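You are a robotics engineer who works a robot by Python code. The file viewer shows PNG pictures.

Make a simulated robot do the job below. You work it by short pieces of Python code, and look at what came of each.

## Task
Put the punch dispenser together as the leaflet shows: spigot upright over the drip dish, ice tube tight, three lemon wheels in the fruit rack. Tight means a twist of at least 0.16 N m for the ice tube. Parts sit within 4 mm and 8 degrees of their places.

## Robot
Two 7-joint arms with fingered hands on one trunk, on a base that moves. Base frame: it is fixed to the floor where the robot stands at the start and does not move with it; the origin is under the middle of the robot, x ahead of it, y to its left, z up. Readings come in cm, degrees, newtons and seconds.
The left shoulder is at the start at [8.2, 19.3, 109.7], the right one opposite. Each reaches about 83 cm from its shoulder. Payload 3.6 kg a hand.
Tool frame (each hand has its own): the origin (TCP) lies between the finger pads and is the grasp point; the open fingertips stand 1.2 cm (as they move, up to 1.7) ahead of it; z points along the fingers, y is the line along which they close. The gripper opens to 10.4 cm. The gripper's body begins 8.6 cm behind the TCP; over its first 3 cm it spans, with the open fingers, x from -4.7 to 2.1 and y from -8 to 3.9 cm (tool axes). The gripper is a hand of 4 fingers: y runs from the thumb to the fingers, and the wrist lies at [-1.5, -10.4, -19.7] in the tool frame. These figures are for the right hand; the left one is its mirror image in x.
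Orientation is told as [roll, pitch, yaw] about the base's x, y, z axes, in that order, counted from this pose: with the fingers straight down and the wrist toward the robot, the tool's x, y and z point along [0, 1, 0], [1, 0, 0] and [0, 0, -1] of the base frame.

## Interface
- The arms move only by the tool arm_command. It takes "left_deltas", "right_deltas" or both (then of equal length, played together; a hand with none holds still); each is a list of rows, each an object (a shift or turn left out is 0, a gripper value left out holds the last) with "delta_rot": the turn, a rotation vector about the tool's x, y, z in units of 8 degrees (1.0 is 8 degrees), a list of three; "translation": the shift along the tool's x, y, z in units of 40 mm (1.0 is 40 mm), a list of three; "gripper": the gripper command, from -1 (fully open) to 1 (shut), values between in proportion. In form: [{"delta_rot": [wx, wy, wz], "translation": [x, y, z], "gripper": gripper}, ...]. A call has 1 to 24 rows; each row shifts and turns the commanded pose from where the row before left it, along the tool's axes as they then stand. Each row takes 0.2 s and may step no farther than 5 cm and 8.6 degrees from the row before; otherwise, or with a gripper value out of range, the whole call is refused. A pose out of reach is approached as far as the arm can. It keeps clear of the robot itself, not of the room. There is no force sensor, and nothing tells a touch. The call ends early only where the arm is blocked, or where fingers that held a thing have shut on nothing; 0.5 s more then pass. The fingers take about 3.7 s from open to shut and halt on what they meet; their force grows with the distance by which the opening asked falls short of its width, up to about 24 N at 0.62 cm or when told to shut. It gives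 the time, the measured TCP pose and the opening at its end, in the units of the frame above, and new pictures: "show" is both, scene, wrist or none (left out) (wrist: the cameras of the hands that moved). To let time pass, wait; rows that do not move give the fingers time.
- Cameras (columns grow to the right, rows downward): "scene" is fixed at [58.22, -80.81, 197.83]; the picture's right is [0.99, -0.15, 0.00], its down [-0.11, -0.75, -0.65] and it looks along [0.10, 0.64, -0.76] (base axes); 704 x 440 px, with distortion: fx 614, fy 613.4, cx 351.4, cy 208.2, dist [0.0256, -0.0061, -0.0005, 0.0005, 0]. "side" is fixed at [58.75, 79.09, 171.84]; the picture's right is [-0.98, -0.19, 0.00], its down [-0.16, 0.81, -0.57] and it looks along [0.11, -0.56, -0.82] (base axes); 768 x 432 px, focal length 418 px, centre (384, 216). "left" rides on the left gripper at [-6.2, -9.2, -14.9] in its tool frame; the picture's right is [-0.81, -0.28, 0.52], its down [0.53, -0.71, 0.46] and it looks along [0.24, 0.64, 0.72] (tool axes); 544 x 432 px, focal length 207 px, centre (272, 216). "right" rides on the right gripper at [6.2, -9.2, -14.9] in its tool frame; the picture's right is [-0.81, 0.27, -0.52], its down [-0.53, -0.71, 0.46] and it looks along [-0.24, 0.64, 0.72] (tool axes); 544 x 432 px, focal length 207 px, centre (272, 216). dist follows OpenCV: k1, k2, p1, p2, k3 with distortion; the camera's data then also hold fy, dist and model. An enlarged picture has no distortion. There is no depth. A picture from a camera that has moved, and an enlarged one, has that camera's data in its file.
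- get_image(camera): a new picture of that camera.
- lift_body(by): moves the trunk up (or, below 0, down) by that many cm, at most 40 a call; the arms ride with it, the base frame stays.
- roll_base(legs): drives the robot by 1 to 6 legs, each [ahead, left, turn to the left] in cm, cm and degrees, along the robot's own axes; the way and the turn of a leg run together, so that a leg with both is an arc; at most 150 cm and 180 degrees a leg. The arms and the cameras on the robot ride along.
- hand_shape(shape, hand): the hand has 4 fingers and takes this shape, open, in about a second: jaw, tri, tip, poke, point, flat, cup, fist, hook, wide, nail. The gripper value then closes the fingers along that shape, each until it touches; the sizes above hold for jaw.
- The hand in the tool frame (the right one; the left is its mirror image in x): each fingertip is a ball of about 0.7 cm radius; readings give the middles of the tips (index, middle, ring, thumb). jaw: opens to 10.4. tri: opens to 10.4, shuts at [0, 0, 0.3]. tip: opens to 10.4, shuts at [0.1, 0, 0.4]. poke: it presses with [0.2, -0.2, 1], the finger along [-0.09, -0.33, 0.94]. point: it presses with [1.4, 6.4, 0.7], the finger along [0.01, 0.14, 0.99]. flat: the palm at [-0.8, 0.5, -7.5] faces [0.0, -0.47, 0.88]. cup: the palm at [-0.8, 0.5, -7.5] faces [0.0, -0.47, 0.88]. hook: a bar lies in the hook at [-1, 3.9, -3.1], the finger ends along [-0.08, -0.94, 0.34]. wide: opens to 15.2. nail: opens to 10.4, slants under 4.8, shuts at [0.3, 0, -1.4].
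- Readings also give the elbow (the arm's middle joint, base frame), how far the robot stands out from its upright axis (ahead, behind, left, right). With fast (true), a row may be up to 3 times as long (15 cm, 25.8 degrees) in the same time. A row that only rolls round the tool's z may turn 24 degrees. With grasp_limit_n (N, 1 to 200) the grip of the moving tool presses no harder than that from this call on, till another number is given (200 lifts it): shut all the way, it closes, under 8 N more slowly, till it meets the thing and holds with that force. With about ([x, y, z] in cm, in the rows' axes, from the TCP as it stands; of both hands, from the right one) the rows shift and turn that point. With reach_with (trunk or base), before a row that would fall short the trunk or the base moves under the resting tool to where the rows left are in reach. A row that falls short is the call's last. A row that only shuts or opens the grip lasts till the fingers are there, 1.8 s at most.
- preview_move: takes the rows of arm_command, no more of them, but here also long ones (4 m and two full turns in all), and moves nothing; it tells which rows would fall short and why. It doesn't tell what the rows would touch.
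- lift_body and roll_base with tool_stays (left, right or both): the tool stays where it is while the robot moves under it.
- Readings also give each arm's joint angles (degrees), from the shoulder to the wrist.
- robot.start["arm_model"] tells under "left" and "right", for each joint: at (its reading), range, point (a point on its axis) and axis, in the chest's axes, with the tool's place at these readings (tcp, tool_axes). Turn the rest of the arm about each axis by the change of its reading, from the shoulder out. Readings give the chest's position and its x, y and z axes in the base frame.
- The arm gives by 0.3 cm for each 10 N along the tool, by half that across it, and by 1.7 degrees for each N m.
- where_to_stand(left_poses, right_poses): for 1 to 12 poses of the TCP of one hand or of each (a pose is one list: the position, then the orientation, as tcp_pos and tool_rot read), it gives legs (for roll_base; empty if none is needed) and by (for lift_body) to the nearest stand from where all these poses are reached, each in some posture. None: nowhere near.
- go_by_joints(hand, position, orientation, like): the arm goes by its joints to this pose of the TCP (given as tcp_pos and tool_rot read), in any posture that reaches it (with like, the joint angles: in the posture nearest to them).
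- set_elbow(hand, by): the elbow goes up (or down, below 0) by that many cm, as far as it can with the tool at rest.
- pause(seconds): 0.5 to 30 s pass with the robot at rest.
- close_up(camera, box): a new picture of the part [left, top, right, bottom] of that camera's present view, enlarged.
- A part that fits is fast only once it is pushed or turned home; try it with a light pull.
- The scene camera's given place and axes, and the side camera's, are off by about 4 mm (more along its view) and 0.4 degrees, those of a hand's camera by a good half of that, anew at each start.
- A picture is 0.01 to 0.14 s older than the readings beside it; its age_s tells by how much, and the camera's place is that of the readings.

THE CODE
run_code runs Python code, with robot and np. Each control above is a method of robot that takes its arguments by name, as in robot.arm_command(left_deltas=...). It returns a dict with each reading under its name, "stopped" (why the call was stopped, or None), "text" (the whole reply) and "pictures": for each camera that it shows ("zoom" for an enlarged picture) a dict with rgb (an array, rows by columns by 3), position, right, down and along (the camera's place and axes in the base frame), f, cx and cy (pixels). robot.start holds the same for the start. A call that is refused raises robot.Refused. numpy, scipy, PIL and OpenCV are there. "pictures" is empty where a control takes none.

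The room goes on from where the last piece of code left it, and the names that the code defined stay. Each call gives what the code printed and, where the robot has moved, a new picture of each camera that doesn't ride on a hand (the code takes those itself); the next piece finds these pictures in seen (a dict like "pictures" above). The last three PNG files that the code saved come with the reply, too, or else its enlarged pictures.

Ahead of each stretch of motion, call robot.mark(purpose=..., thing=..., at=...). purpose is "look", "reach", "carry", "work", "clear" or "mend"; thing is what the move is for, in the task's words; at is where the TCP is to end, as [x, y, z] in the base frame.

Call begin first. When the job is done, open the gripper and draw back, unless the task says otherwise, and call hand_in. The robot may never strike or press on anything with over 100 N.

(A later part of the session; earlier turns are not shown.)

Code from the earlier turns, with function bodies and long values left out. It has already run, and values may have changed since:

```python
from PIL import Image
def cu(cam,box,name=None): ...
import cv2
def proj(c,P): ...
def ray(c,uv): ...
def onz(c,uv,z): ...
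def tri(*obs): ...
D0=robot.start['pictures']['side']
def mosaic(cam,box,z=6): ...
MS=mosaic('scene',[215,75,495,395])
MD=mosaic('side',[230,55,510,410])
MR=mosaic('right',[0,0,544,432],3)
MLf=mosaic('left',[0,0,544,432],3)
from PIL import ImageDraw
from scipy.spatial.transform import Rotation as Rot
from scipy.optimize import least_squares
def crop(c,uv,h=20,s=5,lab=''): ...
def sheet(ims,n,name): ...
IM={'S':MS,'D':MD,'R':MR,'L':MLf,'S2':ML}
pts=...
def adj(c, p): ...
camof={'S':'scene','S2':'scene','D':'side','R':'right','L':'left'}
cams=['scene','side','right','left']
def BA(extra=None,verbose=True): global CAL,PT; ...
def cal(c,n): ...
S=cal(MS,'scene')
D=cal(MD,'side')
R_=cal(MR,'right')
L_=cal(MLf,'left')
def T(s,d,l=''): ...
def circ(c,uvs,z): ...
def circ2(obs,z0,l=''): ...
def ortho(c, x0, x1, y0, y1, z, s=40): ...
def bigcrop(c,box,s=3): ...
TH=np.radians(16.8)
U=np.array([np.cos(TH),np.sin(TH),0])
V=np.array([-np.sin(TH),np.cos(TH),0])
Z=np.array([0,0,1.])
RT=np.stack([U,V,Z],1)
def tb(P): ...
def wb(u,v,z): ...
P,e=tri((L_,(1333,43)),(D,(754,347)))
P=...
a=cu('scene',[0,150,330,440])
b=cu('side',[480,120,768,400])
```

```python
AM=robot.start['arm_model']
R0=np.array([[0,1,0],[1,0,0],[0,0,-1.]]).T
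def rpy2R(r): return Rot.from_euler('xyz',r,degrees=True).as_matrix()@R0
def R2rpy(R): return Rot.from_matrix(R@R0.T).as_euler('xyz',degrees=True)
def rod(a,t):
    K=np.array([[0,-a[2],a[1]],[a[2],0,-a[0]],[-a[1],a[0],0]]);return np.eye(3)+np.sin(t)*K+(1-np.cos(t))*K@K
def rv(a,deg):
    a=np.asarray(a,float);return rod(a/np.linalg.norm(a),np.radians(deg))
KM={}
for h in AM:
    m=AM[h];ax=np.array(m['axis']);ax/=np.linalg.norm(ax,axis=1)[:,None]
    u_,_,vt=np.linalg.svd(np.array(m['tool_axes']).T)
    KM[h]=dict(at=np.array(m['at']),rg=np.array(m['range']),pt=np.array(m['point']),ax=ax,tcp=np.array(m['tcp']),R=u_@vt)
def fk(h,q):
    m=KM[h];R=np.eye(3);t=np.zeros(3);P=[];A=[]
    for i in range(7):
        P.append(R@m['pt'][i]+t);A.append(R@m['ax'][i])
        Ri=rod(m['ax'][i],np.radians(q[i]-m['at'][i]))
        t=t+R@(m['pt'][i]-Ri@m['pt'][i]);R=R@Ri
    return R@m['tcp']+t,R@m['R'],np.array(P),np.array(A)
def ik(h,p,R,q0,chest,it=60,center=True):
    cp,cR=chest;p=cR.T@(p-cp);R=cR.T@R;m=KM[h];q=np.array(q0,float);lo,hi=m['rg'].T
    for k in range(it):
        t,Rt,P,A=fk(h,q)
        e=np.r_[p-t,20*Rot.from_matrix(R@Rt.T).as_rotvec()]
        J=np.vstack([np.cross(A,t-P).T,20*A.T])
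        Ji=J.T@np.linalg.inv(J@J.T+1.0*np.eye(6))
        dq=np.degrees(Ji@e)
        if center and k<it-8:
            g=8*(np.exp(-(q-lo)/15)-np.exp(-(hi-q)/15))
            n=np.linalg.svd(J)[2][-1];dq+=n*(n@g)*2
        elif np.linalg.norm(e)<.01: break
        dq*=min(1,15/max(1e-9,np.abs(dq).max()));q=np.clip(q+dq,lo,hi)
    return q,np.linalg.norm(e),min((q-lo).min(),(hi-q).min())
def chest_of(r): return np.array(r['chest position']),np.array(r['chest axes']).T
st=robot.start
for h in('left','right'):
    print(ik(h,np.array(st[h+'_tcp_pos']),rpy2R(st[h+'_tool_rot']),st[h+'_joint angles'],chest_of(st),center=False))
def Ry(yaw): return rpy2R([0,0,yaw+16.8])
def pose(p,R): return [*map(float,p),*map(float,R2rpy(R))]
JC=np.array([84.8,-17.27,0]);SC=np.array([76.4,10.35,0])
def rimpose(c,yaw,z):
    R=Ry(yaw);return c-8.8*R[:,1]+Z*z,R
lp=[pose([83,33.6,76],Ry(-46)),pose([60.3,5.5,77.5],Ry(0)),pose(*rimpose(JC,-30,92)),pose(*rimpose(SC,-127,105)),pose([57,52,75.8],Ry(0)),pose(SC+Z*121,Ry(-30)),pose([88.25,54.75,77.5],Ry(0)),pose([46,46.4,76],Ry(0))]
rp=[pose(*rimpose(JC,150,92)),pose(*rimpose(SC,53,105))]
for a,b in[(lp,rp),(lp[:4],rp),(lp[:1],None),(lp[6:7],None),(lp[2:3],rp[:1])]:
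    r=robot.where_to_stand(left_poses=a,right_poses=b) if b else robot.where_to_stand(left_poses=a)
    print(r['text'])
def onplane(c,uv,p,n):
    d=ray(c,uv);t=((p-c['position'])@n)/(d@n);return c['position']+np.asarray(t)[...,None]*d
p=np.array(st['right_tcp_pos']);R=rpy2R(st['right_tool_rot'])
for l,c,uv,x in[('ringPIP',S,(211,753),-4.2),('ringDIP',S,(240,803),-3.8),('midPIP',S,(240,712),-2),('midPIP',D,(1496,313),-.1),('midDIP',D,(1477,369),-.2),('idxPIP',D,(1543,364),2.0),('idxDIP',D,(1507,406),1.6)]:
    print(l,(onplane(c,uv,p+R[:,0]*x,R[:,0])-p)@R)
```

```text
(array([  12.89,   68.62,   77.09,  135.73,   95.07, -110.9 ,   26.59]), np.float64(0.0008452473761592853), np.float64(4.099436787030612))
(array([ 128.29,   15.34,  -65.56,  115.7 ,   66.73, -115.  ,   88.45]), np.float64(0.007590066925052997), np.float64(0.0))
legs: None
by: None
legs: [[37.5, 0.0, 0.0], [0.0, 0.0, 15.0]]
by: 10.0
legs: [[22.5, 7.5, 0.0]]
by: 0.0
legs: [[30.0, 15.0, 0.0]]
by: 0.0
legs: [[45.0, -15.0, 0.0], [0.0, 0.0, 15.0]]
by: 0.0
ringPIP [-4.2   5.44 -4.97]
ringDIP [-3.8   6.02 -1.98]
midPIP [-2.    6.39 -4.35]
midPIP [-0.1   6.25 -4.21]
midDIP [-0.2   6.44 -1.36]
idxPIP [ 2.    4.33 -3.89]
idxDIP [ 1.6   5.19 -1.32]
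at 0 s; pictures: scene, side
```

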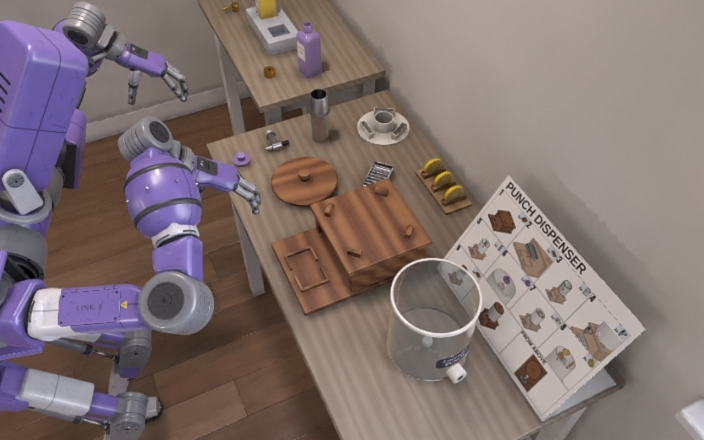

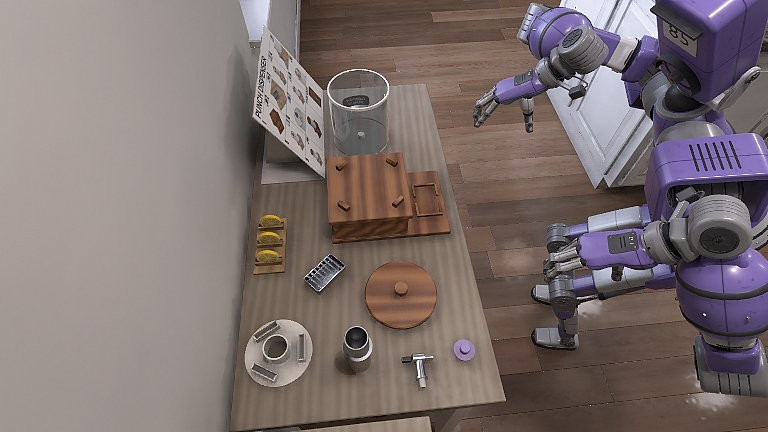

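```python
def chest_guess(u,v,hd,z):
    pit=32.8*((131.6-z)/20.8)**.7
    Rz=rv(Z,hd+16.8)
    return wb(u,v,0)+Rz@np.array([6.6*pit/32.8,0,z]),Rz@rv([0,1,0],pit)
def Rax(y,z):
    z=np.asarray(z,float);z=z/np.linalg.norm(z);y=np.asarray(y,float);y=y-z*(y@z);y/=np.linalg.norm(y);return np.stack([np.cross(y,z),y,z],1)
def seq(h,lst,ch,q):
    for n,p,R in lst:
        q,e,m=ik(h,np.array(p,float),R,q,ch)
        _,_,P,_=fk(h,q)
        print(h[0],n.ljust(10),np.round(q).astype(int),'err %.1f margin %.0f'%(e,m),'elb',np.round(tb(ch[0]+ch[1]@P[3])),'wr',np.round(P[5]))
t=np.radians(15)
Lseq=[('dish',[83,33.6,76],Ry(-46)),('dishP',[60.3,5.5,77.5],Ry(0)),('jar',*rimpose(JC,-42,92)),('jarup',*rimpose(JC,-60,106)),('jarP',*rimpose(SC,-139,103)),
('spig',[57,52,75.8],rv(V,15)@Ry(0)),('spigP',SC-14*U+88*Z,Rax(Z,-V*np.cos(t)-Z*np.sin(t))),('tube',[69.2,53.1,88.5],Ry(30)),('tubeUp',SC+121*Z,Ry(30)),('tubeIn',SC+100*Z,Ry(50)),('tubeIn',SC+100*Z,Ry(-50)),('tubeIn',SC+100*Z,Ry(-150)),
('cap',[46,46.4,76],Ry(0)),('rack',[88.25,54.75,77.5],Ry(10)),('lemon',[100,27,78.5],rv(V,-35)@Ry(-90))]
Rseq=[('mid',*rimpose(JC,80,105)),('jar',*rimpose(JC,138,92)),('jarup',*rimpose(JC,120,106)),('jarP',*rimpose(SC,41,103))]
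for b in[(36,-20,0,121),(35,-18,0,117)]:
    ch=chest_guess(*b);print(b)
    seq('left',Lseq,ch,st['left_joint angles']);seq('right',Rseq,ch,st['right_joint angles'])
r=robot.preview_move(left_deltas=[{'translation':[1,0,0],'delta_rot':[0,0,1]}]*3);print(r)
```

```text
(36, -20, 0, 121)
l dish       [ 46  43 -28  76  73 -57 -45] err 0.0 margin 58 elb [ 54.  20. 100.] wr [49. 37. -9.]
l dishP      [-11  23 -41 140 -31 -76  45] err 0.0 margin 4 elb [29. 10. 94.] wr [ 17.   9. -19.]
l jar        [ 76   7 -80 121  28 -92  57] err 0.0 margin 23 elb [ 68.   0. 103.] wr [25. -7. -1.]
l jarup      [113  15 -82 120  70 -71  49] err 0.0 margin 24 elb [ 73.   5. 122.] wr [24. -4. 14.]
l jarP       [114  38 -92  80 130 -95 -95] err 0.0 margin 20 elb [ 68.  16. 122.] wr [48. 19. 20.]
l spig       [ 69  89 -94  86  97 -23  -8] err 0.0 margin 53 elb [ 44.  30. 118.] wr [ 31.  55. -13.]
l spigP      [   4   29   -9   97  139  -85 -108] err 0.0 margin 25 elb [37. 14. 93.] wr [ 35.  30. -27.]
l tube       [ -40   83   46  126  164   65 -108] err 29.5 margin 0 elb [ 42.  30. 118.] wr [29. 38.  2.]
l tubeUp     [ -36  147  119  131  164  115 -172] err 54.1 margin 0 elb [ 64.  14. 137.] wr [ 6.  8. 28.]
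l tubeIn     [ -55  147   75  128 -102  107  -28] err 6.5 margin 0 elb [ 69.  14. 127.] wr [29.  6. 10.]
l tubeIn     [ -35  130   49  134 -110   35 -137] err 0.0 margin 10 elb [ 61.  22. 131.] wr [29. 17.  9.]
l tubeIn     [ -66  144  126  105  -60   94 -172] err 34.4 margin 0 elb [ 68.  16. 124.] wr [28. 15. 32.]
l cap        [ -52   51   39  103  -91   22 -172] err 14.1 margin 0 elb [ 25.  25. 113.] wr [ 16.  53. -21.]
l rack       [  81   40  -77   28  -90   31 -172] err 5.3 margin 0 elb [ 65.  17. 108.] wr [55. 47. -5.]
l lemon      [  82   15  -35   15  -85   52 -172] err 51.0 margin 0 elb [ 70.   6. 108.] wr [61. 31. -2.]
r mid        [ 84  84 -54 111 121 -78 -54] err 0.0 margin 33 elb [ 48. -70. 119.] wr [ 31. -40.  15.]
r jar        [ 104   49  -96   72  123  -95 -117] err 0.0 margin 20 elb [ 64. -61. 118.] wr [ 51. -33.   9.]
r jarup      [120  61 -93  83 131 -99 -93] err 0.0 margin 16 elb [ 59. -65. 123.] wr [ 42. -37.  21.]
r jarP       [120  33 -92 143  61 -74  75] err 0.0 margin 1 elb [ 69. -54. 125.] wr [20. -6.  9.]
(35, -18, 0, 117)
l dish       [ 55  48 -35  84  74 -57 -34] err 0.0 margin 58 elb [55. 23. 98.] wr [48. 35. -1.]
l dishP      [ -3  17 -45 144 -34 -85  39] err 1.2 margin 0 elb [29.  9. 89.] wr [ 17.   7. -15.]
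l jar        [ 98   3 -86 119  41 -88  69] err 0.0 margin 25 elb [ 72.   0. 107.] wr [23. -9.  5.]
l jarup      [125  11 -80 115  76 -71  48] err 0.0 margin 29 elb [ 73.   5. 122.] wr [21. -6. 20.]
l jarP       [123  35 -90  79 132 -98 -91] err 0.0 margin 17 elb [ 69.  17. 120.] wr [44. 17. 27.]
l spig       [ 81  95 -94  96  87 -29   3] err 0.0 margin 48 elb [ 42.  33. 116.] wr [30. 53. -7.]
l spigP      [   9   36  -15  107  145  -74 -108] err 0.0 margin 19 elb [37. 19. 91.] wr [ 36.  28. -21.]
l tube       [ -36   79   57  137  164   77 -109] err 33.1 margin 0 elb [ 40.  32. 113.] wr [23. 35.  7.]
l tubeUp     [ -22  147  120  124  164  115 -172] err 56.8 margin 0 elb [ 61.  16. 136.] wr [-1.  8. 31.]
l tubeIn     [ -66  147  113  114   18  115 -172] err 66.3 margin 0 elb [ 70.  16. 116.] wr [28.  8. 25.]
l tubeIn     [ -31  131   60  133 -100   42 -140] err 0.0 margin 11 elb [ 61.  23. 127.] wr [26. 15. 16.]
l tubeIn     [ -66  147  133   96  -62  104 -172] err 32.7 margin 0 elb [ 69.  16. 117.] wr [29. 17. 36.]
l cap        [ -66   56   50  113  -93   14 -172] err 10.6 margin 0 elb [ 26.  28. 115.] wr [ 16.  51. -15.]
l rack       [ -60  147    3   48 -144  -13  -54] err 3.7 margin 0 elb [ 68.  18. 115.] wr [52. 47.  3.]
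l lemon      [ -65  147   40   58 -157  -24 -152] err 8.7 margin 0 elb [ 69.  17. 114.] wr [56. 32.  3.]
r mid        [ 92  84 -49 106 123 -87 -53] err 0.0 margin 28 elb [ 48. -68. 116.] wr [ 27. -42.  22.]
r jar        [ 116   51 -100   72  126  -99 -118] err 0.0 margin 16 elb [ 64. -60. 116.] wr [ 49. -35.  17.]
r jarup      [ 131   61  -96   78  133 -105  -94] err 0.0 margin 10 elb [ 59. -63. 121.] wr [ 39. -39.  28.]
r jarP       [127  39 -84 143  72 -75  69] err 0.0 margin 1 elb [ 68. -54. 122.] wr [18. -8. 15.]
{'stopped': None, 'text': 'every row is in reach\nleft fingertips at the last pose, as now bent (base frame): [[36.9, 47.2, 104.7], [37.7, 48.7, 104.6], [38.5, 50.2, 105.0], [26.5, 52.5, 104.8]]', 'every row is in reach': '', 'left fingertips at the last pose, as now bent (base frame)': [[36.9, 47.2, 104.7], [37.7, 48.7, 104.6], [38.5, 50.2, 105.0], [26.5, 52.5, 104.8]], 'pictures': {}}
at 0 s; pictures: scene, side
```

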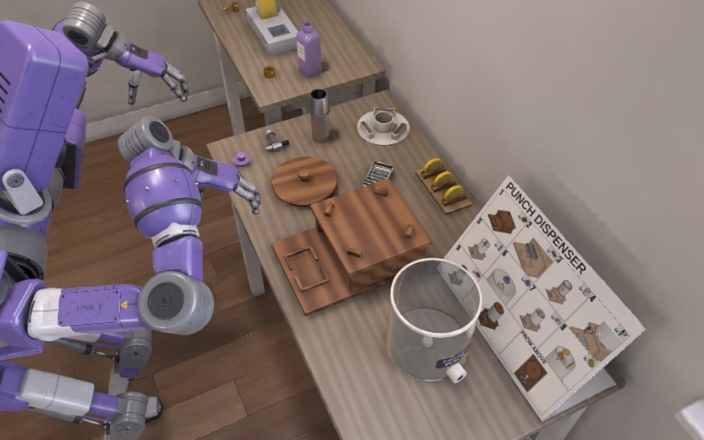

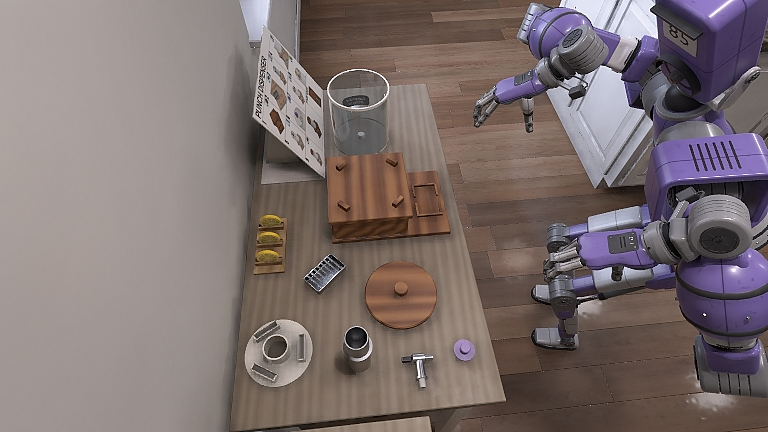

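```python
from scipy.spatial.transform import Slerp
def seq(h,lst,ch,q):
    t0,Rp,_,_=fk(h,q);pp=ch[0]+ch[1]@t0;Rp=ch[1]@Rp
    for n,p,R in lst:
        p=np.array(p,float);sl=Slerp([0,1],Rot.from_matrix([Rp,R]))
        for s in np.linspace(0,1,7)[1:]:
            q,e,m=ik(h,pp+(p-pp)*s,sl(s).as_matrix(),q,ch,it=18)
        pp,Rp=p,R
        _,_,P,_=fk(h,q)
        print(h[0],n.ljust(10),np.round(q).astype(int),'err %.1f margin %.0f'%(e,m),'elb',np.round(tb(ch[0]+ch[1]@P[3])),'wr',np.round(P[5]))
Lseq[2:5]=[('jar',*rimpose(JC,-36,92)),('jarup',*rimpose(JC,-55,106)),('jarP',*rimpose(SC,-133,103))]
Rseq=[('mid',*rimpose(JC,80,105)),('jar',*rimpose(JC,144,92)),('jarup',*rimpose(JC,125,106)),('jarP',*rimpose(SC,47,103))]
for b in[(31,-20,0,121),(30,-18,0,118)]:
    ch=chest_guess(*b);print(b)
    seq('left',Lseq,ch,st['left_joint angles']);seq('right',Rseq,ch,st['right_joint angles'])
```

```text
(31, -20, 0, 121)
l dish       [-66 136  47  64 164 -23 -80] err 12.4 margin 0 elb [ 61.  19. 120.] wr [53. 37.  2.]
l dishP      [-66 147  44 144 164 114 -50] err 32.6 margin 0 elb [ 64.  15. 120.] wr [24. 12. -8.]
l jar        [ -66  147  109  144  164  115 -126] err 59.3 margin 0 elb [ 65.  14. 123.] wr [17.  7. 14.]
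l jarup      [ -57  147  141  144  164  115 -172] err 72.0 margin 0 elb [ 63.  15. 128.] wr [ 6. 13. 23.]
l jarP       [ -66  142  110   17   -2  110 -172] err 54.3 margin 0 elb [ 63.  17. 123.] wr [48. 50. 24.]
l spig       [ -66  100   46   77  -67   23 -172] err 11.0 margin 0 elb [ 45.  30. 119.] wr [37. 55. -8.]
l spigP      [ -66  111   79  109   20   61 -172] err 56.0 margin 0 elb [ 51.  27. 121.] wr [39. 32. 10.]
l tube       [  39   71  -23   92 -134   59 -133] err 0.0 margin 30 elb [ 43.  28. 111.] wr [39. 47.  1.]
l tubeUp     [152  29 -98 111 -87 101 -74] err 0.0 margin 14 elb [ 59.  12. 139.] wr [22.  4. 29.]
l tubeIn     [ 135   19 -117  117  -99   93  -36] err 0.0 margin 22 elb [ 65.   7. 132.] wr [32.  1. 10.]
l tubeIn     [ 119   53 -101  123 -103   49 -154] err 0.0 margin 18 elb [ 58.  23. 123.] wr [34. 17. 11.]
l tubeIn     [  90    9  -47   59  -84  115 -172] err 36.9 margin 0 elb [ 67.   2. 111.] wr [53.  8. 17.]
l cap        [ -66   70   54  106 -108    0 -172] err 18.3 margin 0 elb [ 29.  29. 118.] wr [ 23.  52. -11.]
l rack       [ -66  147   -6   14 -136  -30  -42] err 17.8 margin 0 elb [ 63.  16. 119.] wr [50. 52. 14.]
l lemon      [ -66  147   34   47 -146  -33 -159] err 27.7 margin 0 elb [ 64.  15. 120.] wr [56. 38.  4.]
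r mid        [101  76 -70 100 120 -79 -57] err 0.0 margin 36 elb [ 47. -69. 120.] wr [ 35. -40.  17.]
r jar        [ 105   34  -98   46  122 -104 -131] err 0.0 margin 11 elb [ 64. -54. 117.] wr [ 57. -31.  11.]
r jarup      [ 122   47 -100   62  133 -104 -105] err 0.0 margin 11 elb [ 60. -60. 124.] wr [ 48. -36.  23.]
r jarP       [116  38 -91 132  66 -65  54] err 0.0 margin 12 elb [ 63. -56. 123.] wr [27. -7. 12.]
(30, -18, 0, 118)
l dish       [-66 136  50  67 152 -23 -66] err 4.5 margin 0 elb [ 61.  21. 115.] wr [53. 35.  3.]
l dishP      [-66 147  58 144 164 115 -62] err 34.7 margin 0 elb [ 64.  16. 115.] wr [24.  9. -3.]
l jar        [ -66  147  114  144  164  115 -143] err 59.0 margin 0 elb [ 64.  16. 118.] wr [16.  8. 16.]
l jarup      [ -31  147  142  144  164  115 -172] err 82.3 margin 0 elb [ 58.  17. 134.] wr [-5. 13. 22.]
l jarP       [ -65  147  126   19  -69  115 -172] err 47.0 margin 0 elb [ 64.  16. 119.] wr [49. 45. 28.]
l spig       [ -47   98   29   86  -83   26 -172] err 2.7 margin 0 elb [ 43.  32. 117.] wr [36. 53. -6.]
l spigP      [  35  -15   38   82  -79  115 -172] err 32.1 margin 0 elb [45. -5. 88.] wr [ 46.  28. -20.]
l tube       [  46   72  -22   96 -133   65 -131] err 0.0 margin 31 elb [ 43.  31. 108.] wr [38. 45.  6.]
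l tubeUp     [157  25 -95 104 -85 104 -77] err 0.0 margin 11 elb [ 59.  12. 137.] wr [19.  2. 34.]
l tubeIn     [ 142   16 -114  114  -94   95  -38] err 0.0 margin 20 elb [ 64.   7. 130.] wr [30. -1. 15.]
l tubeIn     [ 123   50  -95  122 -101   55 -153] err 0.0 margin 19 elb [ 59.  23. 120.] wr [32. 15. 16.]
l tubeIn     [  98    4  -45   53  -83  115 -172] err 36.6 margin 0 elb [ 67.   1. 110.] wr [51.  6. 24.]
l cap        [ -66   66   47  110 -114   12 -172] err 0.6 margin 0 elb [ 26.  31. 115.] wr [ 20.  51. -15.]
l rack       [ -66  147   -5   22 -144  -28  -39] err 20.5 margin 0 elb [ 63.  18. 114.] wr [51. 52. 10.]
l lemon      [ -66  147   38   39 -156  -34 -147] err 19.9 margin 0 elb [ 64.  17. 115.] wr [56. 40.  8.]
r mid        [107  75 -67  95 121 -86 -57] err 0.0 margin 29 elb [ 47. -67. 117.] wr [ 33. -42.  22.]
r jar        [ 113   34 -102   44  125 -107 -134] err 0.0 margin 8 elb [ 64. -53. 116.] wr [ 55. -33.  18.]
r jarup      [ 130   46 -103   56  135 -109 -108] err 0.0 margin 6 elb [ 60. -58. 123.] wr [ 46. -38.  29.]
r jarP       [123  42 -87 132  74 -66  49] err 0.0 margin 12 elb [ 61. -56. 121.] wr [25. -9. 16.]
at 0 s; pictures: none, as the robot has not moved
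```

```python
def leg_to(u,v,hd,r):
    x,y,h=r['robot x, y, heading'];d=rv(Z,-h)@(wb(u,v,0)-np.array([x,y,0]));th=np.radians(hd+16.8-h)
    if abs(th)<1e-4: th=1e-4
    M=np.array([[np.sin(th),-(1-np.cos(th))],[1-np.cos(th),np.sin(th)]])/th
    a=np.linalg.solve(M,d[:2]);return [round(float(a[0]),1),round(float(a[1]),1),round(float(np.degrees(th)),1)]
robot.mark(purpose='reach',thing='drip dish',at=[83.0,33.6,76.0])
last=robot.lift_body(by=9);print(last['text'])
lg=leg_to(32.5,-21,0,last);print(lg)
last=robot.roll_base(legs=[lg]);print(last['text'])
```

```text
time: 1.6
left_tcp_pos: [30.25, 38.26, 114.0]
left_tool_rot: [-0.1, 0.1, -0.1]
left_finger_gap: 10.4
left_shape: jaw
left_fingertips: [[-0.59, 5.8, 0.3], [1.1, 5.88, 0.37], [2.93, 6.04, 0.02], [-0.02, -5.82, 0.3]]
left_joint angles: [22.5, 68.3, 61.9, 134.3, 91.2, -114.6, 27.4]
left_elbow: [7.42, 49.0, 109.47]
right_tcp_pos: [45.2, 2.97, 113.93]
right_tool_rot: [-0.1, 0.0, 0.0]
right_finger_gap: 10.35
right_shape: jaw
right_fingertips: [[0.57, 5.84, 0.29], [-1.06, 5.9, 0.43], [-2.78, 5.94, 0.03], [0.06, -5.86, 0.16]]
right_joint angles: [120.4, 15.1, -64.3, 113.0, 64.1, -115.0, 84.6]
right_elbow: [37.34, -24.94, 121.85]
trunk travel left (down, up): [-41.8, 11.8]
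robot x, y, heading: [0.06, 0.08, 0.3]
stands out: [52.8, 26.0, 56.1, 31.4]
chest position: [4.93, 0.07, 119.43]
chest axes: [[0.8936, 0.0, -0.4489], [0.0, 1.0, -0.0001], [0.4489, 0.0001, 0.8936]]
[35.2, -16.2, 16.5]
time: 4.4
left_tcp_pos: [54.25, 34.57, 114.0]
left_tool_rot: [0.0, 0.1, 16.5]
left_finger_gap: 10.4
left_shape: jaw
left_fingertips: [[-0.59, 5.8, 0.3], [1.1, 5.88, 0.37], [2.93, 6.04, 0.02], [-0.02, -5.82, 0.3]]
left_joint angles: [22.6, 68.4, 62.0, 134.3, 91.2, -114.6, 27.4]
left_elbow: [29.3, 38.65, 109.32]
right_tcp_pos: [78.75, 4.83, 113.93]
right_tool_rot: [-0.1, 0.0, 16.6]
right_finger_gap: 10.35
right_shape: jaw
right_fingertips: [[0.57, 5.84, 0.29], [-1.06, 5.9, 0.43], [-2.78, 5.94, 0.03], [0.06, -5.86, 0.16]]
right_joint angles: [120.5, 15.1, -64.3, 113.0, 64.1, -115.0, 84.6]
right_elbow: [79.19, -23.98, 121.8]
trunk travel left (down, up): [-41.8, 11.8]
robot x, y, heading: [35.96, -10.74, 16.5]
stands out: [52.9, 26.0, 56.1, 31.4]
chest position: [40.84, -9.45, 119.55]
chest axes: [[0.8562, 0.2552, -0.4493], [-0.2855, 0.9584, 0.0001], [0.4306, 0.1282, 0.8934]]
at 4 s; pictures: scene, side
```

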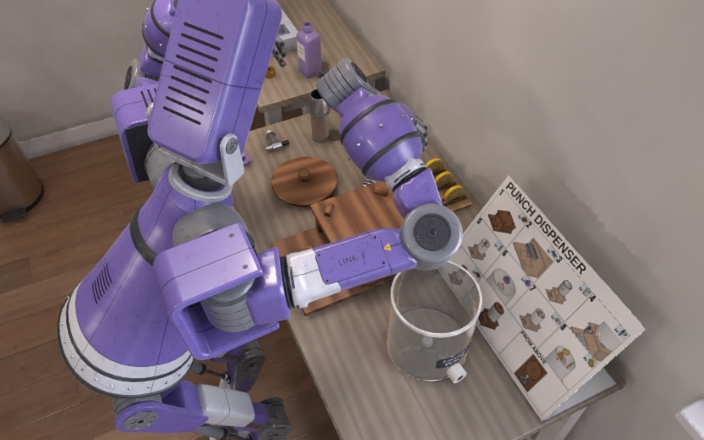

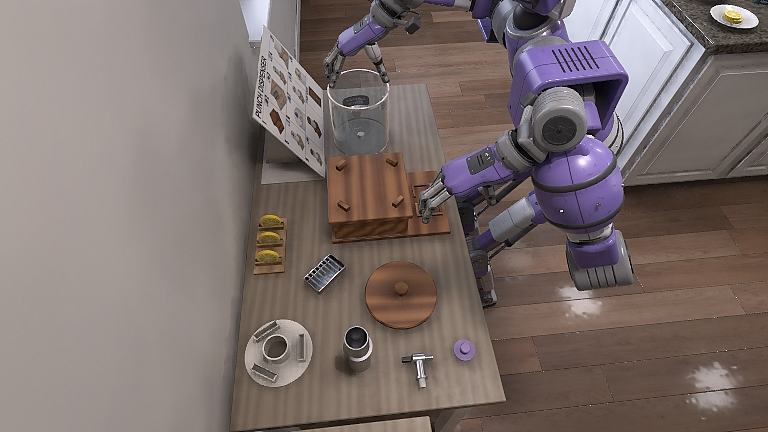

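```python
from scipy.interpolate import PchipInterpolator
def meas(h,r=None):
    r=r or last;return np.array(r[h+'_tcp_pos']),rpy2R(r[h+'_tool_rot'])
CMD={h:meas(h) for h in('left','right')}
def gv(gap): return float(np.clip(1-2*gap/10.4,-1,1))
def ang(A,B): return np.degrees(Rot.from_matrix(A.T@B).magnitude())
def dense(start,wps,step,rstep):
    P=[start[0]]+[np.array(w[0],float) for w in wps];Rs=[start[1]]+[w[1] for w in wps]
    L=np.r_[0,np.cumsum([max(np.linalg.norm(P[i+1]-P[i])/step,ang(Rs[i],Rs[i+1])/rstep,1e-3) for i in range(len(wps))])]
    s=np.linspace(0,L[-1],400)
    pp=PchipInterpolator(L,np.array(P))(s);rr=Slerp(L,Rot.from_matrix(Rs))(s)
    c=np.r_[0,np.cumsum(np.maximum(np.linalg.norm(np.diff(pp,axis=0),axis=1)/step,np.degrees((rr[:-1].inv()*rr[1:]).magnitude())/rstep)+1e-9)]
    def f(a):
        t=min(np.interp(a*c[-1],c,s),L[-1]);return PchipInterpolator(L,np.array(P))(t),Slerp(L,Rot.from_matrix(Rs))(t).as_matrix()
    return f,c[-1]
def prof(n):
    w=np.ones(n)
    if n>=4: w[0]=w[-1]=.5
    return np.cumsum(w)/w.sum()
def nrows(c):
    n=max(1,int(np.ceil(c-1e-4)));return n+1 if n>=3 else n
def torows(start,poses,gap=None):
    p,R=start;rows=[]
    for q,Q in poses:
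        rows.append({'translation':[float(x) for x in R.T@(q-p)/4],'delta_rot':[float(x) for x in np.degrees(Rot.from_matrix(R.T@Q).as_rotvec())/8]});p,R=q,Q
    if gap is not None: rows[0]['gripper']=gv(gap)
    return rows
def report(r,hs=('left','right')):
    print('t',r['time'],'stopped',r['stopped'],'chest',r['chest position'])
    for h in hs:
        p,R=meas(h,r)
        print(h,'pos',p,'tb',tb(p),'rot',r[h+'_tool_rot'],'gap',r[h+'_finger_gap'],'err',p-CMD[h][0],np.degrees(Rot.from_matrix(R@CMD[h][1].T).as_rotvec()))
        print('   q',r[h+'_joint angles'],'elb',tb(r[h+'_elbow']),'tips',r[h+'_fingertips'])
    ex=[l for l in r['text'].split('\n') if not l.startswith(('time','left_','right_','trunk travel','robot x','stands out','chest'))]
    if ex: print(ex)
def play(P,gap={},preview=False,**kw):
    global last
    rows={h:torows(CMD[h],P[h],gap.get(h)) for h in P};n=len(next(iter(rows.values())))
    if preview:
        if n>24:
            idx=np.unique(np.round(np.linspace(0,n-1,24)).astype(int));rows={h:torows(CMD[h],[P[h][i] for i in idx]) for h in P}
        r=robot.preview_move(**{h+'_deltas':rows[h] for h in rows});print(n,'rows:',r['text']);return 'every row is in reach' in r['text']
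    for i in range(0,n,24):
        last=robot.arm_command(**{h+'_deltas':rows[h][i:i+24] for h in rows},**kw)
        for h in P: CMD[h]=P[h][min(i+24,n)-1]
        if last['stopped']: break
    report(last,list(P));return last['stopped'] is None
def go(left=None,right=None,gl=None,gr=None,step=4.,rstep=8.,preview=False,**kw):
    W={h:w for h,w in(('left',left),('right',right)) if w is not None}
    F={h:dense(CMD[h],W[h],step,rstep) for h in W}
    n=max(nrows(F[h][1]) for h in F)
    return play({h:[F[h][0](a) for a in prof(n)] for h in F},{'left':gl,'right':gr},preview,**kw)
def grip(gl=None,gr=None,n=1,**kw):
    global last
    G={h:g for h,g in(('left',gl),('right',gr)) if g is not None}
    last=robot.arm_command(**{h+'_deltas':[{'gripper':gv(G[h])}]*n for h in G},**kw);report(last,list(G))
DISH=np.array([83.02,33.58,0]);Rdish=rpy2R([0,0,-29.6])
wl=[(DISH+Z*92-U*3,Rdish),(DISH+Z*80,Rdish)]
wr=[rimpose(JC,75,106),rimpose(JC,138,99)]
go(left=wl,right=wr,preview=True)
sheet([ortho(D,77,89,27,40,76.1,64),ortho(R_,77,89,27,40,76.1,64)],2,'c.png')
```

```text
20 rows: every row is in reach
left fingertips at the last pose, as now bent (base frame): [[87.7, 30.1, 79.8], [88.6, 31.5, 79.7], [89.6, 33.0, 80.1], [77.8, 36.4, 79.9]]
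right fingertips at the last pose, as now bent (base frame): [[87.1, -19.1, 98.8], [87.7, -17.5, 98.7], [88.5, -15.9, 99.1], [97.9, -23.5, 98.9]]
at 4 s; pictures: scene, side, c.png
```

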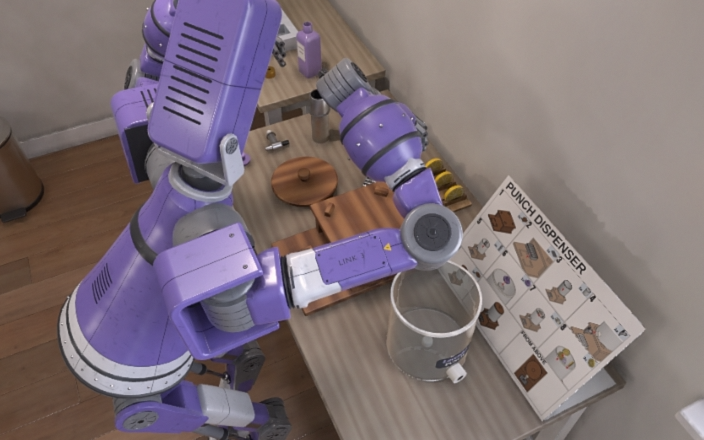

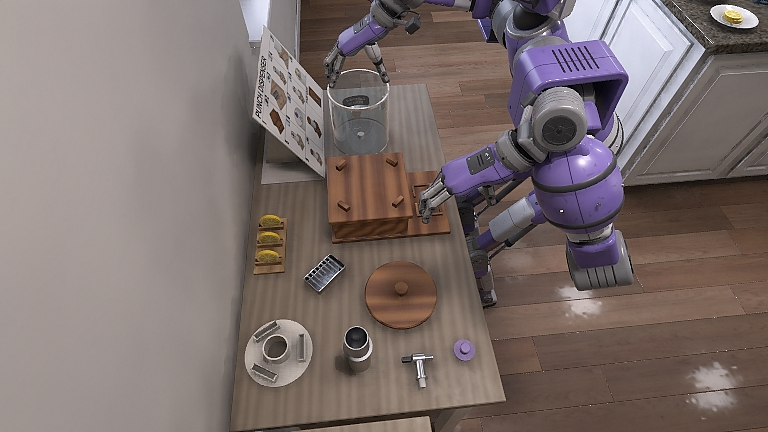

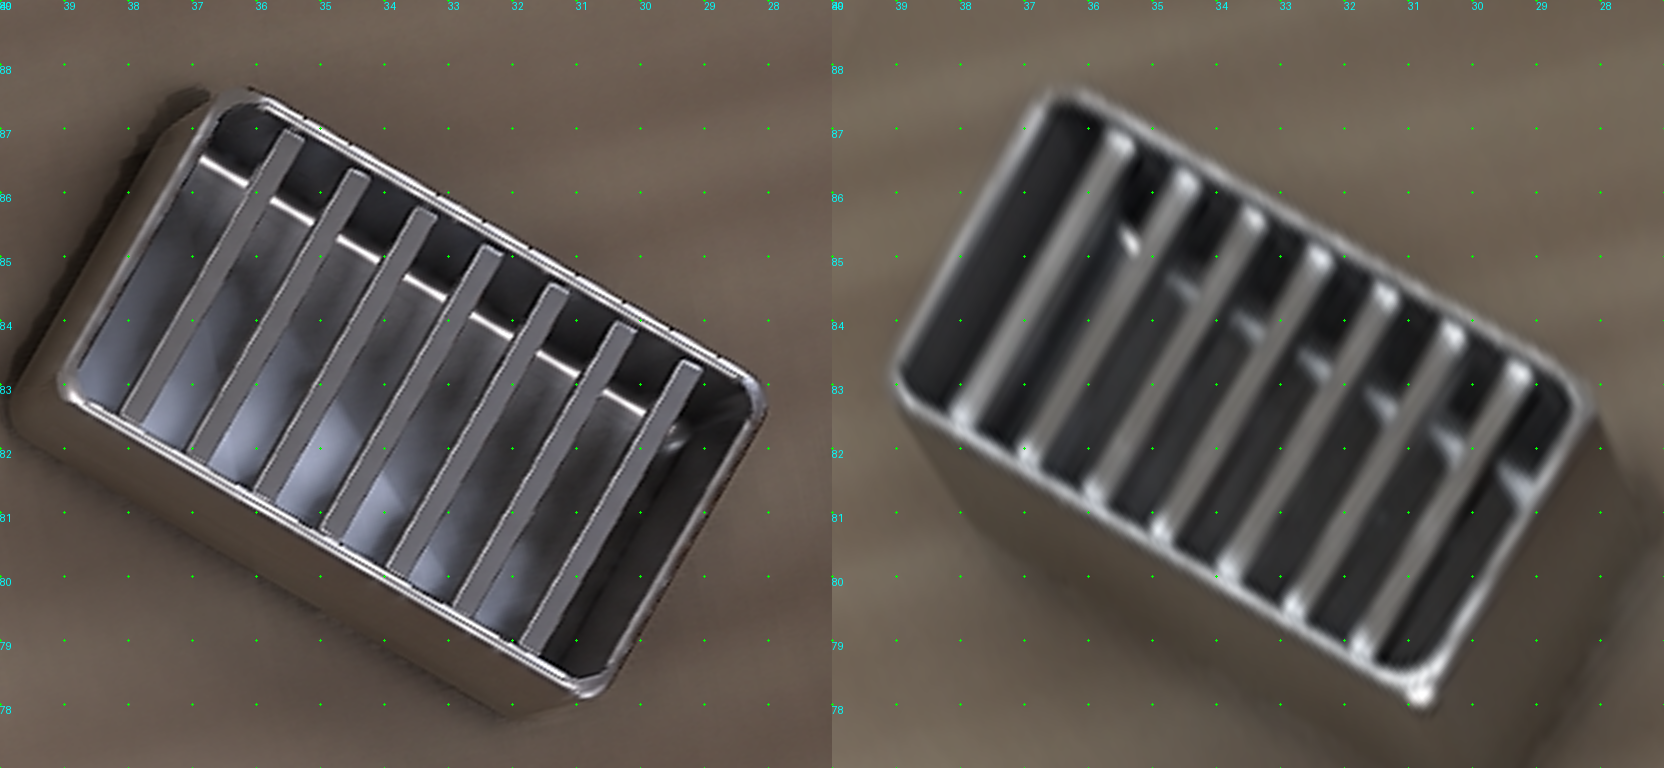

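```python
DISH=np.array([82.86,33.56,0]);Rdish=rpy2R([0,0,-29.9])
robot.mark(purpose='reach',thing='drip dish',at=[82.9,33.6,76.0])
last=robot.hand_shape(shape='tri',hand='left');last=robot.hand_shape(shape='tri',hand='right');report(last)
go(left=[(DISH+Z*92-U*3,Rdish),(DISH+Z*80,Rdish)],right=wr,gl=7.6,gr=3.5)
def snap(cam,P,half=8,z=6):
    c0=robot.get_image(camera=cam)['pictures'][cam];H,W=c0['rgb'].shape[:2]
    P=np.array(P,float);uv=proj(c0,P);r=half*c0['f']/((P-c0['position'])@c0['along'])
    box=[int(max(0,uv[0]-r)),int(max(0,uv[1]-r)),int(min(W,uv[0]+r)),int(min(H,uv[1]+r))]
    m=mosaic(cam,box,z);c=cal(m,cam);c['raw']=m;c['cam']=cam;return c
def ring(c,r,ax=Z,n=48):
    ax=np.array(ax,float)/np.linalg.norm(ax);a=np.cross(ax,[1,0,0] if abs(ax[0])<.9 else[0,1,0]);a/=np.linalg.norm(a);b=np.cross(ax,a);t=np.linspace(0,2*np.pi,n,endpoint=False)
    return np.array(c,float)+r*(np.outer(np.cos(t),a)+np.outer(np.sin(t),b))
def tipsw(h,r=None):
    r=r or last;p,R=meas(h,r);return p+np.array(r[h+'_fingertips'])@R.T
def over(c,sets=(),hands=(),size=800):
    H,W=c['rgb'].shape[:2];s=size/max(H,W)
    im=Image.fromarray(cv2.warpAffine(c['rgb'],np.array([[s,0,0],[0,s,0.]]),(size,size),flags=cv2.INTER_CUBIC));d=ImageDraw.Draw(im)
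    sets=list(sets)
    for h in hands:
        for t in tipsw(h): sets.append(ring(t,.7,t-c['position'],16))
    for P in sets:
        for u,v in proj(c,np.atleast_2d(P))*s: d.ellipse([u-1,v-1,u+1,v+1],fill=(0,255,0))
    c['s']=s;d.text((2,2),'%s s=%.3f'%(c.get('cam',''),s),fill=(0,255,255))
    return np.array(im)
pl=meas('left')[0];pr=meas('right')[0]
A=[snap('side',pl+Z*2,11),snap('scene',pl+Z*2,11),snap('side',pr+Z*3,10),snap('scene',pr+Z*3,10)]
sheet([over(c,hands=['left','right']) for c in A],2,'c.png')
```

```text
t 6.2 stopped None chest [40.82, -9.46, 119.55]
left pos [ 54.23  34.56 114.02] tb [ 61.9   17.41 114.02] rot [0.0, 0.0, 16.5] gap 10.22 err [-0.02 -0.01  0.02] [ 0.03 -0.1  -0.  ]
   q [22.6, 68.4, 62.0, 134.3, 91.2, -114.6, 27.4] elb [ 39.22  28.53 109.32] tips [[-0.79, 5.78, 0.31], [0.94, 5.91, 0.35], [2.53, -0.74, -5.45], [-0.09, -6.01, 0.21]]
right pos [ 78.74   4.82 113.96] tb [ 76.77 -18.14 113.96] rot [-0.2, 0.0, 16.6] gap 10.25 err [-0.01 -0.01  0.03] [-0.1  -0.03 -0.  ]
   q [120.5, 15.1, -64.3, 113.0, 64.1, -115.0, 84.6] elb [ 68.88 -45.84 121.8 ] tips [[0.76, 5.76, 0.28], [-0.93, 5.92, 0.39], [-2.5, -0.7, -5.14], [0.0, -6.0, 0.21]]
t 10.7 stopped None chest [40.82, -9.47, 119.58]
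left pos [82.83 33.68 80.21] tb [89.03  8.3  80.21] rot [0.0, -0.2, -29.9] gap 7.43 err [-0.03  0.12  0.21] [-0.1  -0.17 -0.  ]
   q [-67.1, 127.7, 57.5, 72.3, 138.8, -27.7, -59.4] elb [ 59.27  21.45 115.8 ] tips [[-0.92, 4.44, 0.37], [0.8, 4.43, 0.39], [2.53, -0.74, -5.45], [-0.02, -4.6, 0.32]]
right pos [ 92.76 -21.07  98.98] tb [ 82.71 -46.98  98.98] rot [-0.1, -0.1, 155.1] gap 3.6 err [-0.   -0.05 -0.02] [0.13 0.05 0.3 ]
   q [108.5, 40.8, -73.0, 59.8, 113.3, -113.7, -111.6] elb [ 63.44 -58.24 116.09] tips [[0.93, 2.51, 0.39], [-0.92, 2.4, 0.29], [-2.52, -0.69, -5.51], [-0.06, -2.39, 0.27]]
["left joints allow a turn about the tool's z of: [20.0, -30.0]", "right joints allow a turn about the tool's z of: [270.0, -60.0]"]
at 11 s; pictures: scene, side, c.png
```

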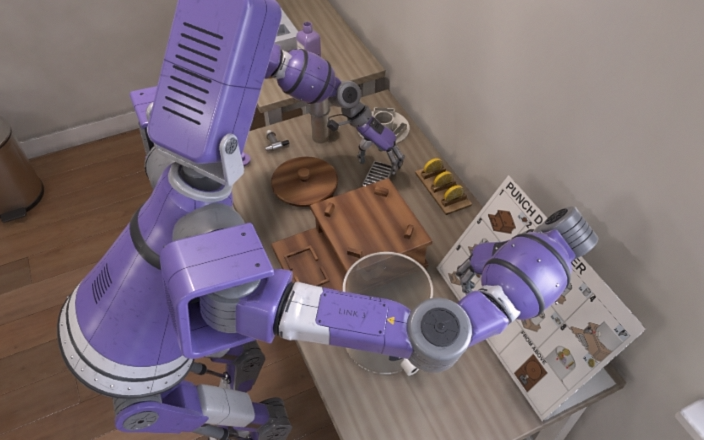

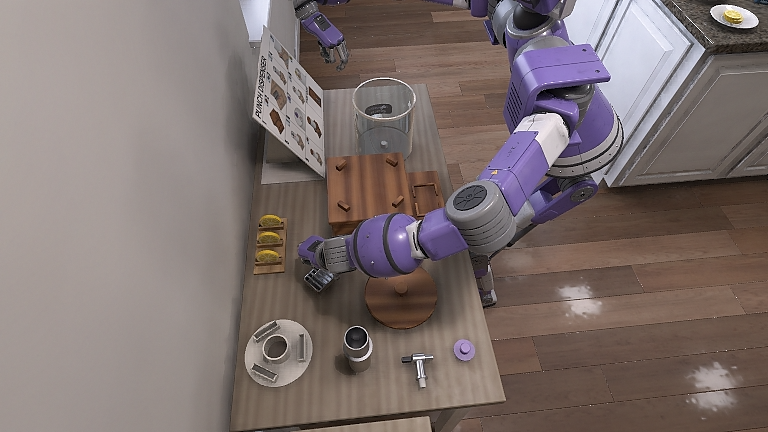

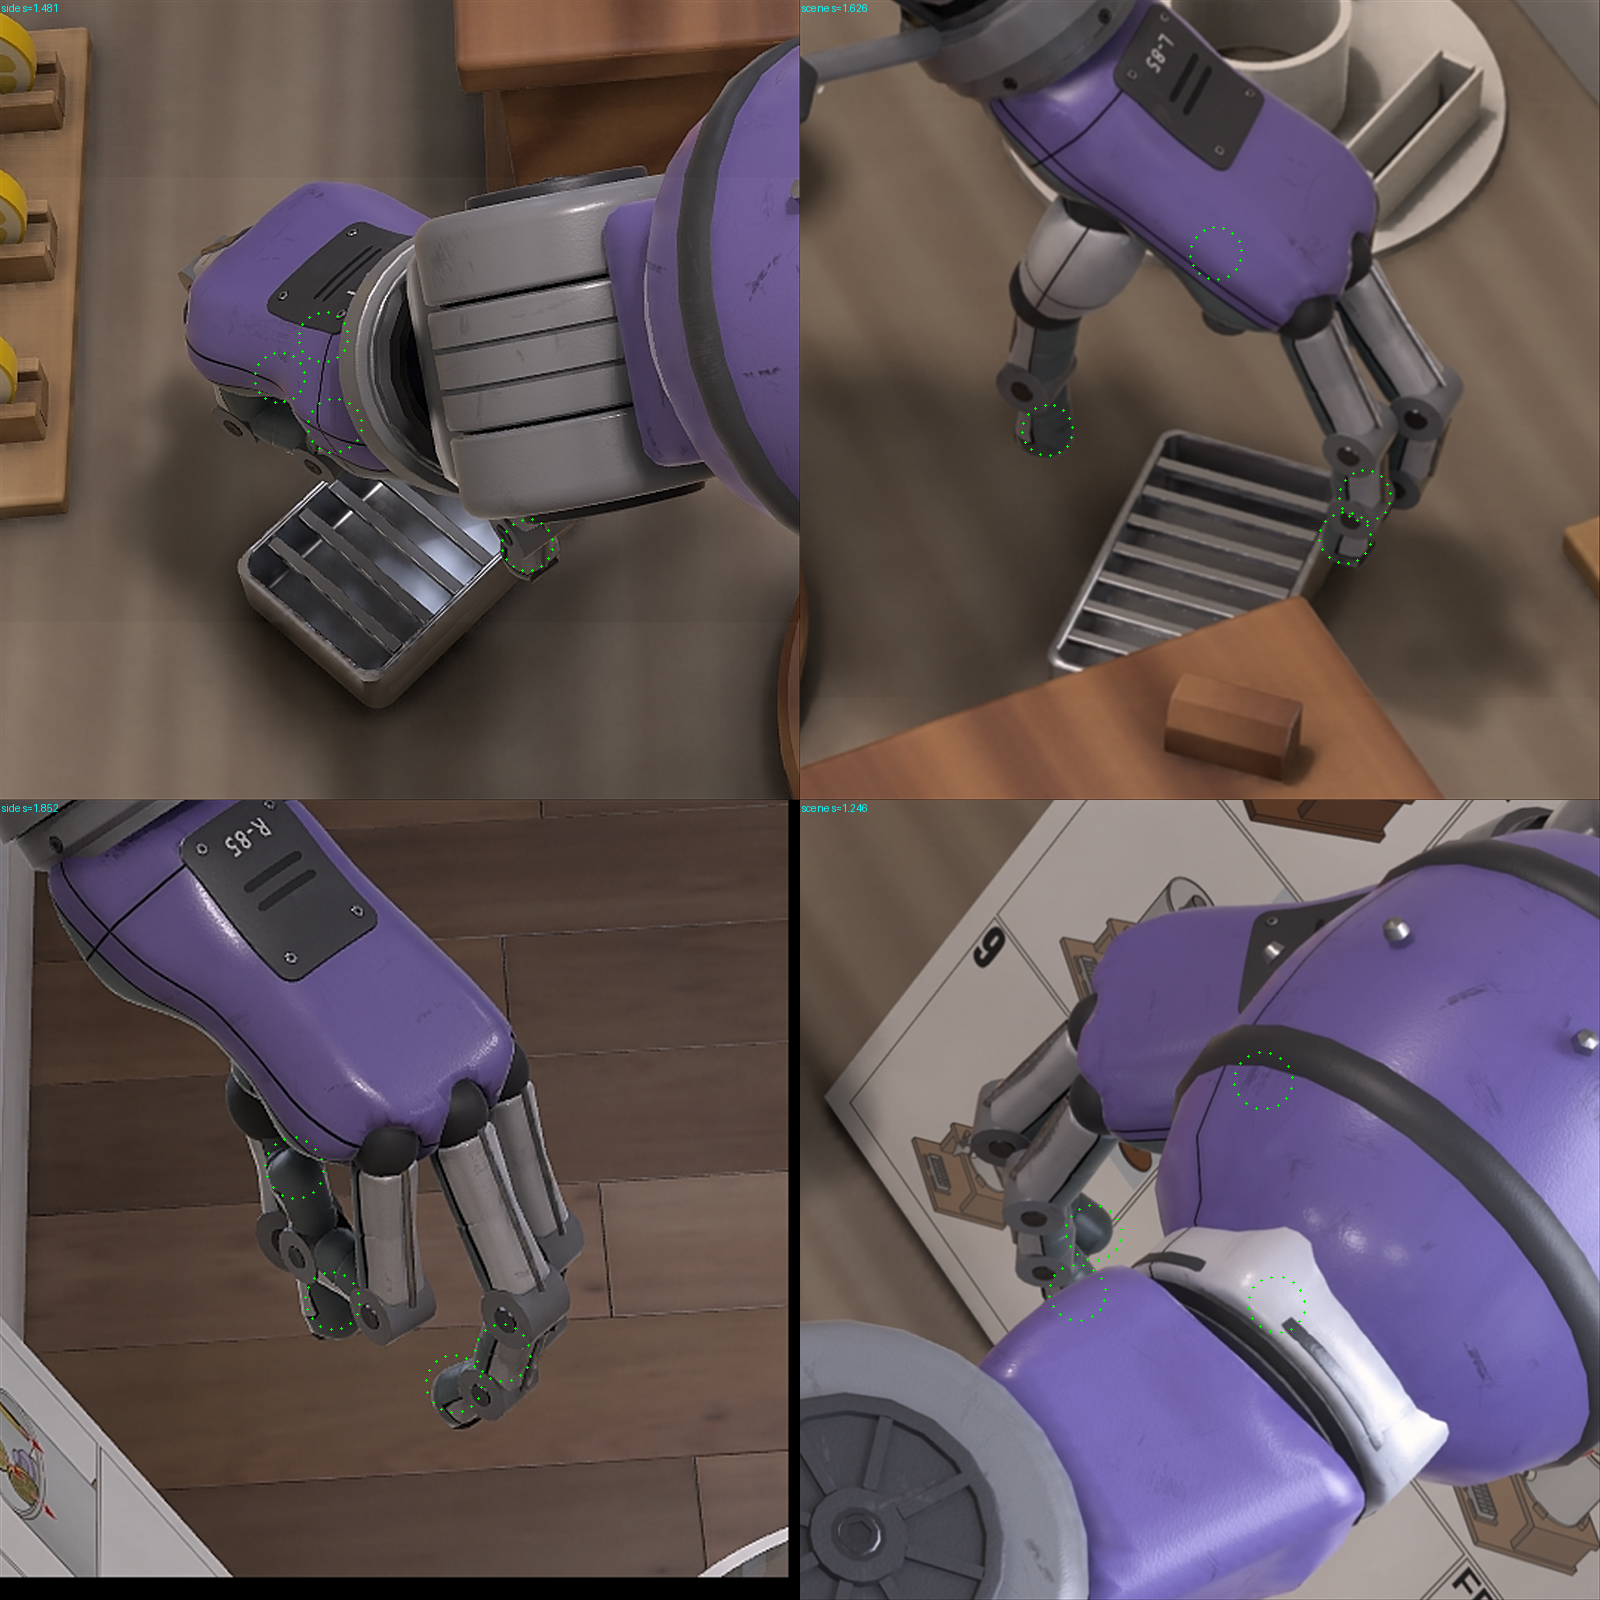

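```python
ch=chest_of(last)
def sim(h,start,wps,q,ch,center=False,pr=True,step=4,rstep=8):
    f,c=dense(start,wps,step,rstep);out=[]
    for a in prof(nrows(c)):
        p,R=f(a);q,e,m=ik(h,p,R,q,ch,it=12 if center else 25,center=center);_,_,P,_=fk(h,q)
        out.append(q)
        if pr: print(np.round(q).astype(int),'e %.1f m %.0f'%(e,m),'tcp',np.round(tb(p)),'elb',np.round(tb(ch[0]+ch[1]@P[3])),'wr',np.round(tb(ch[0]+ch[1]@P[5])))
    return out
_=sim('right',(np.array([78.74,4.82,113.96]),rpy2R([-.1,0,16.6])),wr,[120.5,15.1,-64.3,113,64.1,-115,84.6],ch)
print()
_=sim('left',(np.array([54.23,34.56,114.02]),rpy2R([0,0,16.5])),[(DISH+Z*92-U*3,Rdish),(DISH+Z*80,Rdish)],[22.6,68.4,62,134.3,91.2,-114.6,27.4],ch)
A=[snap('side',[77,-17,84],19),snap('scene',[77,-17,84],19),snap('right',[77,-17,84],24,4),snap('left',[77,-17,84],30,4)]
sheet([over(c,[ring(JC+Z*93.96,9.03)]) for c in A],2,'c.png')
```

```text
[ 119   19  -63  117   65 -113   82] e 0.0 m 2 tcp [ 76. -20. 114.] elb [ 68. -48. 121.] wr [ 66. -22. 133.]
[ 116   28  -60  123   67 -110   75] e 0.0 m 5 tcp [ 76. -24. 113.] elb [ 67. -53. 120.] wr [ 66. -27. 133.]
[ 113   37  -56  128   70 -105   66] e 0.0 m 10 tcp [ 75. -27. 112.] elb [ 64. -57. 119.] wr [ 65. -31. 132.]
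[109  46 -52 131  74 -99  56] e 0.0 m 13 tcp [ 74. -31. 112.] elb [ 61. -61. 117.] wr [ 65. -36. 132.]
[104  56 -47 132  80 -92  43] e 0.0 m 12 tcp [ 74. -35. 111.] elb [ 57. -65. 116.] wr [ 65. -41. 131.]
[ 99  65 -43 131  86 -85  28] e 0.0 m 13 tcp [ 73. -39. 110.] elb [ 53. -68. 116.] wr [ 66. -46. 130.]
[ 93  73 -41 128  94 -79  11] e 0.0 m 16 tcp [ 73. -42. 110.] elb [ 49. -69. 116.] wr [ 66. -50. 129.]
[ 89  78 -39 123 102 -76  -5] e 0.0 m 21 tcp [ 73. -45. 109.] elb [ 46. -70. 117.] wr [ 67. -54. 128.]
[ 87  80 -39 118 108 -76 -20] e 0.0 m 26 tcp [ 73. -47. 108.] elb [ 45. -71. 117.] wr [ 69. -57. 128.]
[ 85  79 -39 113 112 -79 -32] e 0.0 m 31 tcp [ 73. -49. 107.] elb [ 46. -70. 117.] wr [ 70. -59. 127.]
[ 85  76 -40 108 114 -83 -42] e 0.0 m 32 tcp [ 74. -49. 106.] elb [ 47. -70. 116.] wr [ 72. -60. 126.]
[ 86  72 -40 103 115 -88 -50] e 0.0 m 27 tcp [ 74. -50. 105.] elb [ 49. -69. 115.] wr [ 74. -60. 125.]
[ 87  68 -41  98 115 -93 -57] e 0.0 m 22 tcp [ 75. -50. 105.] elb [ 51. -68. 114.] wr [ 76. -60. 124.]
[ 88  64 -42  93 114 -99 -65] e 0.0 m 16 tcp [ 76. -50. 104.] elb [ 53. -67. 113.] wr [ 79. -60. 123.]
[  90   60  -44   88  113 -104  -72] e 0.0 m 11 tcp [ 77. -50. 103.] elb [ 55. -66. 113.] wr [ 81. -60. 123.]
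[  92   55  -46   82  111 -108  -80] e 0.0 m 7 tcp [ 78. -50. 102.] elb [ 57. -65. 112.] wr [ 83. -59. 122.]
[  94   51  -47   76  109 -113  -88] e 0.0 m 2 tcp [ 79. -49. 101.] elb [ 59. -63. 112.] wr [ 86. -58. 121.]
[  98   47  -53   70  108 -115  -96] e 0.1 m 0 tcp [ 81. -49. 100.] elb [ 60. -61. 113.] wr [ 88. -56. 120.]
[ 104   43  -63   64  110 -115 -106] e 0.2 m 0 tcp [ 82. -48.  99.] elb [ 62. -60. 114.] wr [ 90. -54. 119.]
[ 106   40  -69   60  111 -115 -111] e 0.1 m 0 tcp [ 83. -47.  99.] elb [ 63. -58. 115.] wr [ 91. -53. 119.]

[  22   69   58  134   90 -110   26] e 0.0 m 5 tcp [ 64.  17. 113.] elb [ 39.  28. 110.] wr [ 53.  19. 133.]
[  20   72   50  132   87 -101   23] e 0.0 m 12 tcp [ 67.  15. 112.] elb [ 39.  29. 111.] wr [ 57.  18. 131.]
[ 19  76  41 129  86 -90  20] e 0.0 m 15 tcp [ 70.  14. 110.] elb [ 40.  29. 113.] wr [ 60.  17. 130.]
[ 18  82  32 125  87 -78  16] e 0.0 m 19 tcp [ 73.  13. 108.] elb [ 40.  29. 116.] wr [ 64.  17. 128.]
[ 16  93  22 121  91 -62  12] e 0.0 m 23 tcp [ 76.  12. 105.] elb [ 41.  29. 121.] wr [ 67.  17. 125.]
[  5 105  19 115  99 -45   4] e 0.0 m 29 tcp [ 79.  11. 103.] elb [ 44.  28. 126.] wr [ 70.  17. 123.]
[ -8 111  24 109 108 -36  -8] e 0.0 m 35 tcp [ 81.  10. 100.] elb [ 48.  27. 127.] wr [ 73.  17. 120.]
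[-21 116  31 102 118 -32 -22] e 0.0 m 31 tcp [84.  9. 97.] elb [ 51.  26. 127.] wr [ 76.  17. 116.]
[-34 119  39  94 126 -32 -37] e 0.0 m 28 tcp [85.  8. 93.] elb [ 54.  25. 125.] wr [ 79.  17. 113.]
[-44 122  44  88 132 -30 -45] e 0.0 m 22 tcp [87.  8. 90.] elb [ 56.  24. 123.] wr [ 81.  17. 109.]
[-53 124  48  82 135 -28 -51] e 0.0 m 13 tcp [88.  8. 86.] elb [ 58.  23. 120.] wr [ 82.  17. 106.]
[-62 127  53  76 139 -27 -57] e 0.0 m 4 tcp [89.  8. 82.] elb [ 59.  22. 117.] wr [ 83.  17. 102.]
[-66 128  55  72 142 -27 -61] e 0.1 m 0 tcp [89.  8. 80.] elb [ 59.  21. 116.] wr [ 83.  17. 100.]
at 11 s; pictures: c.png
```

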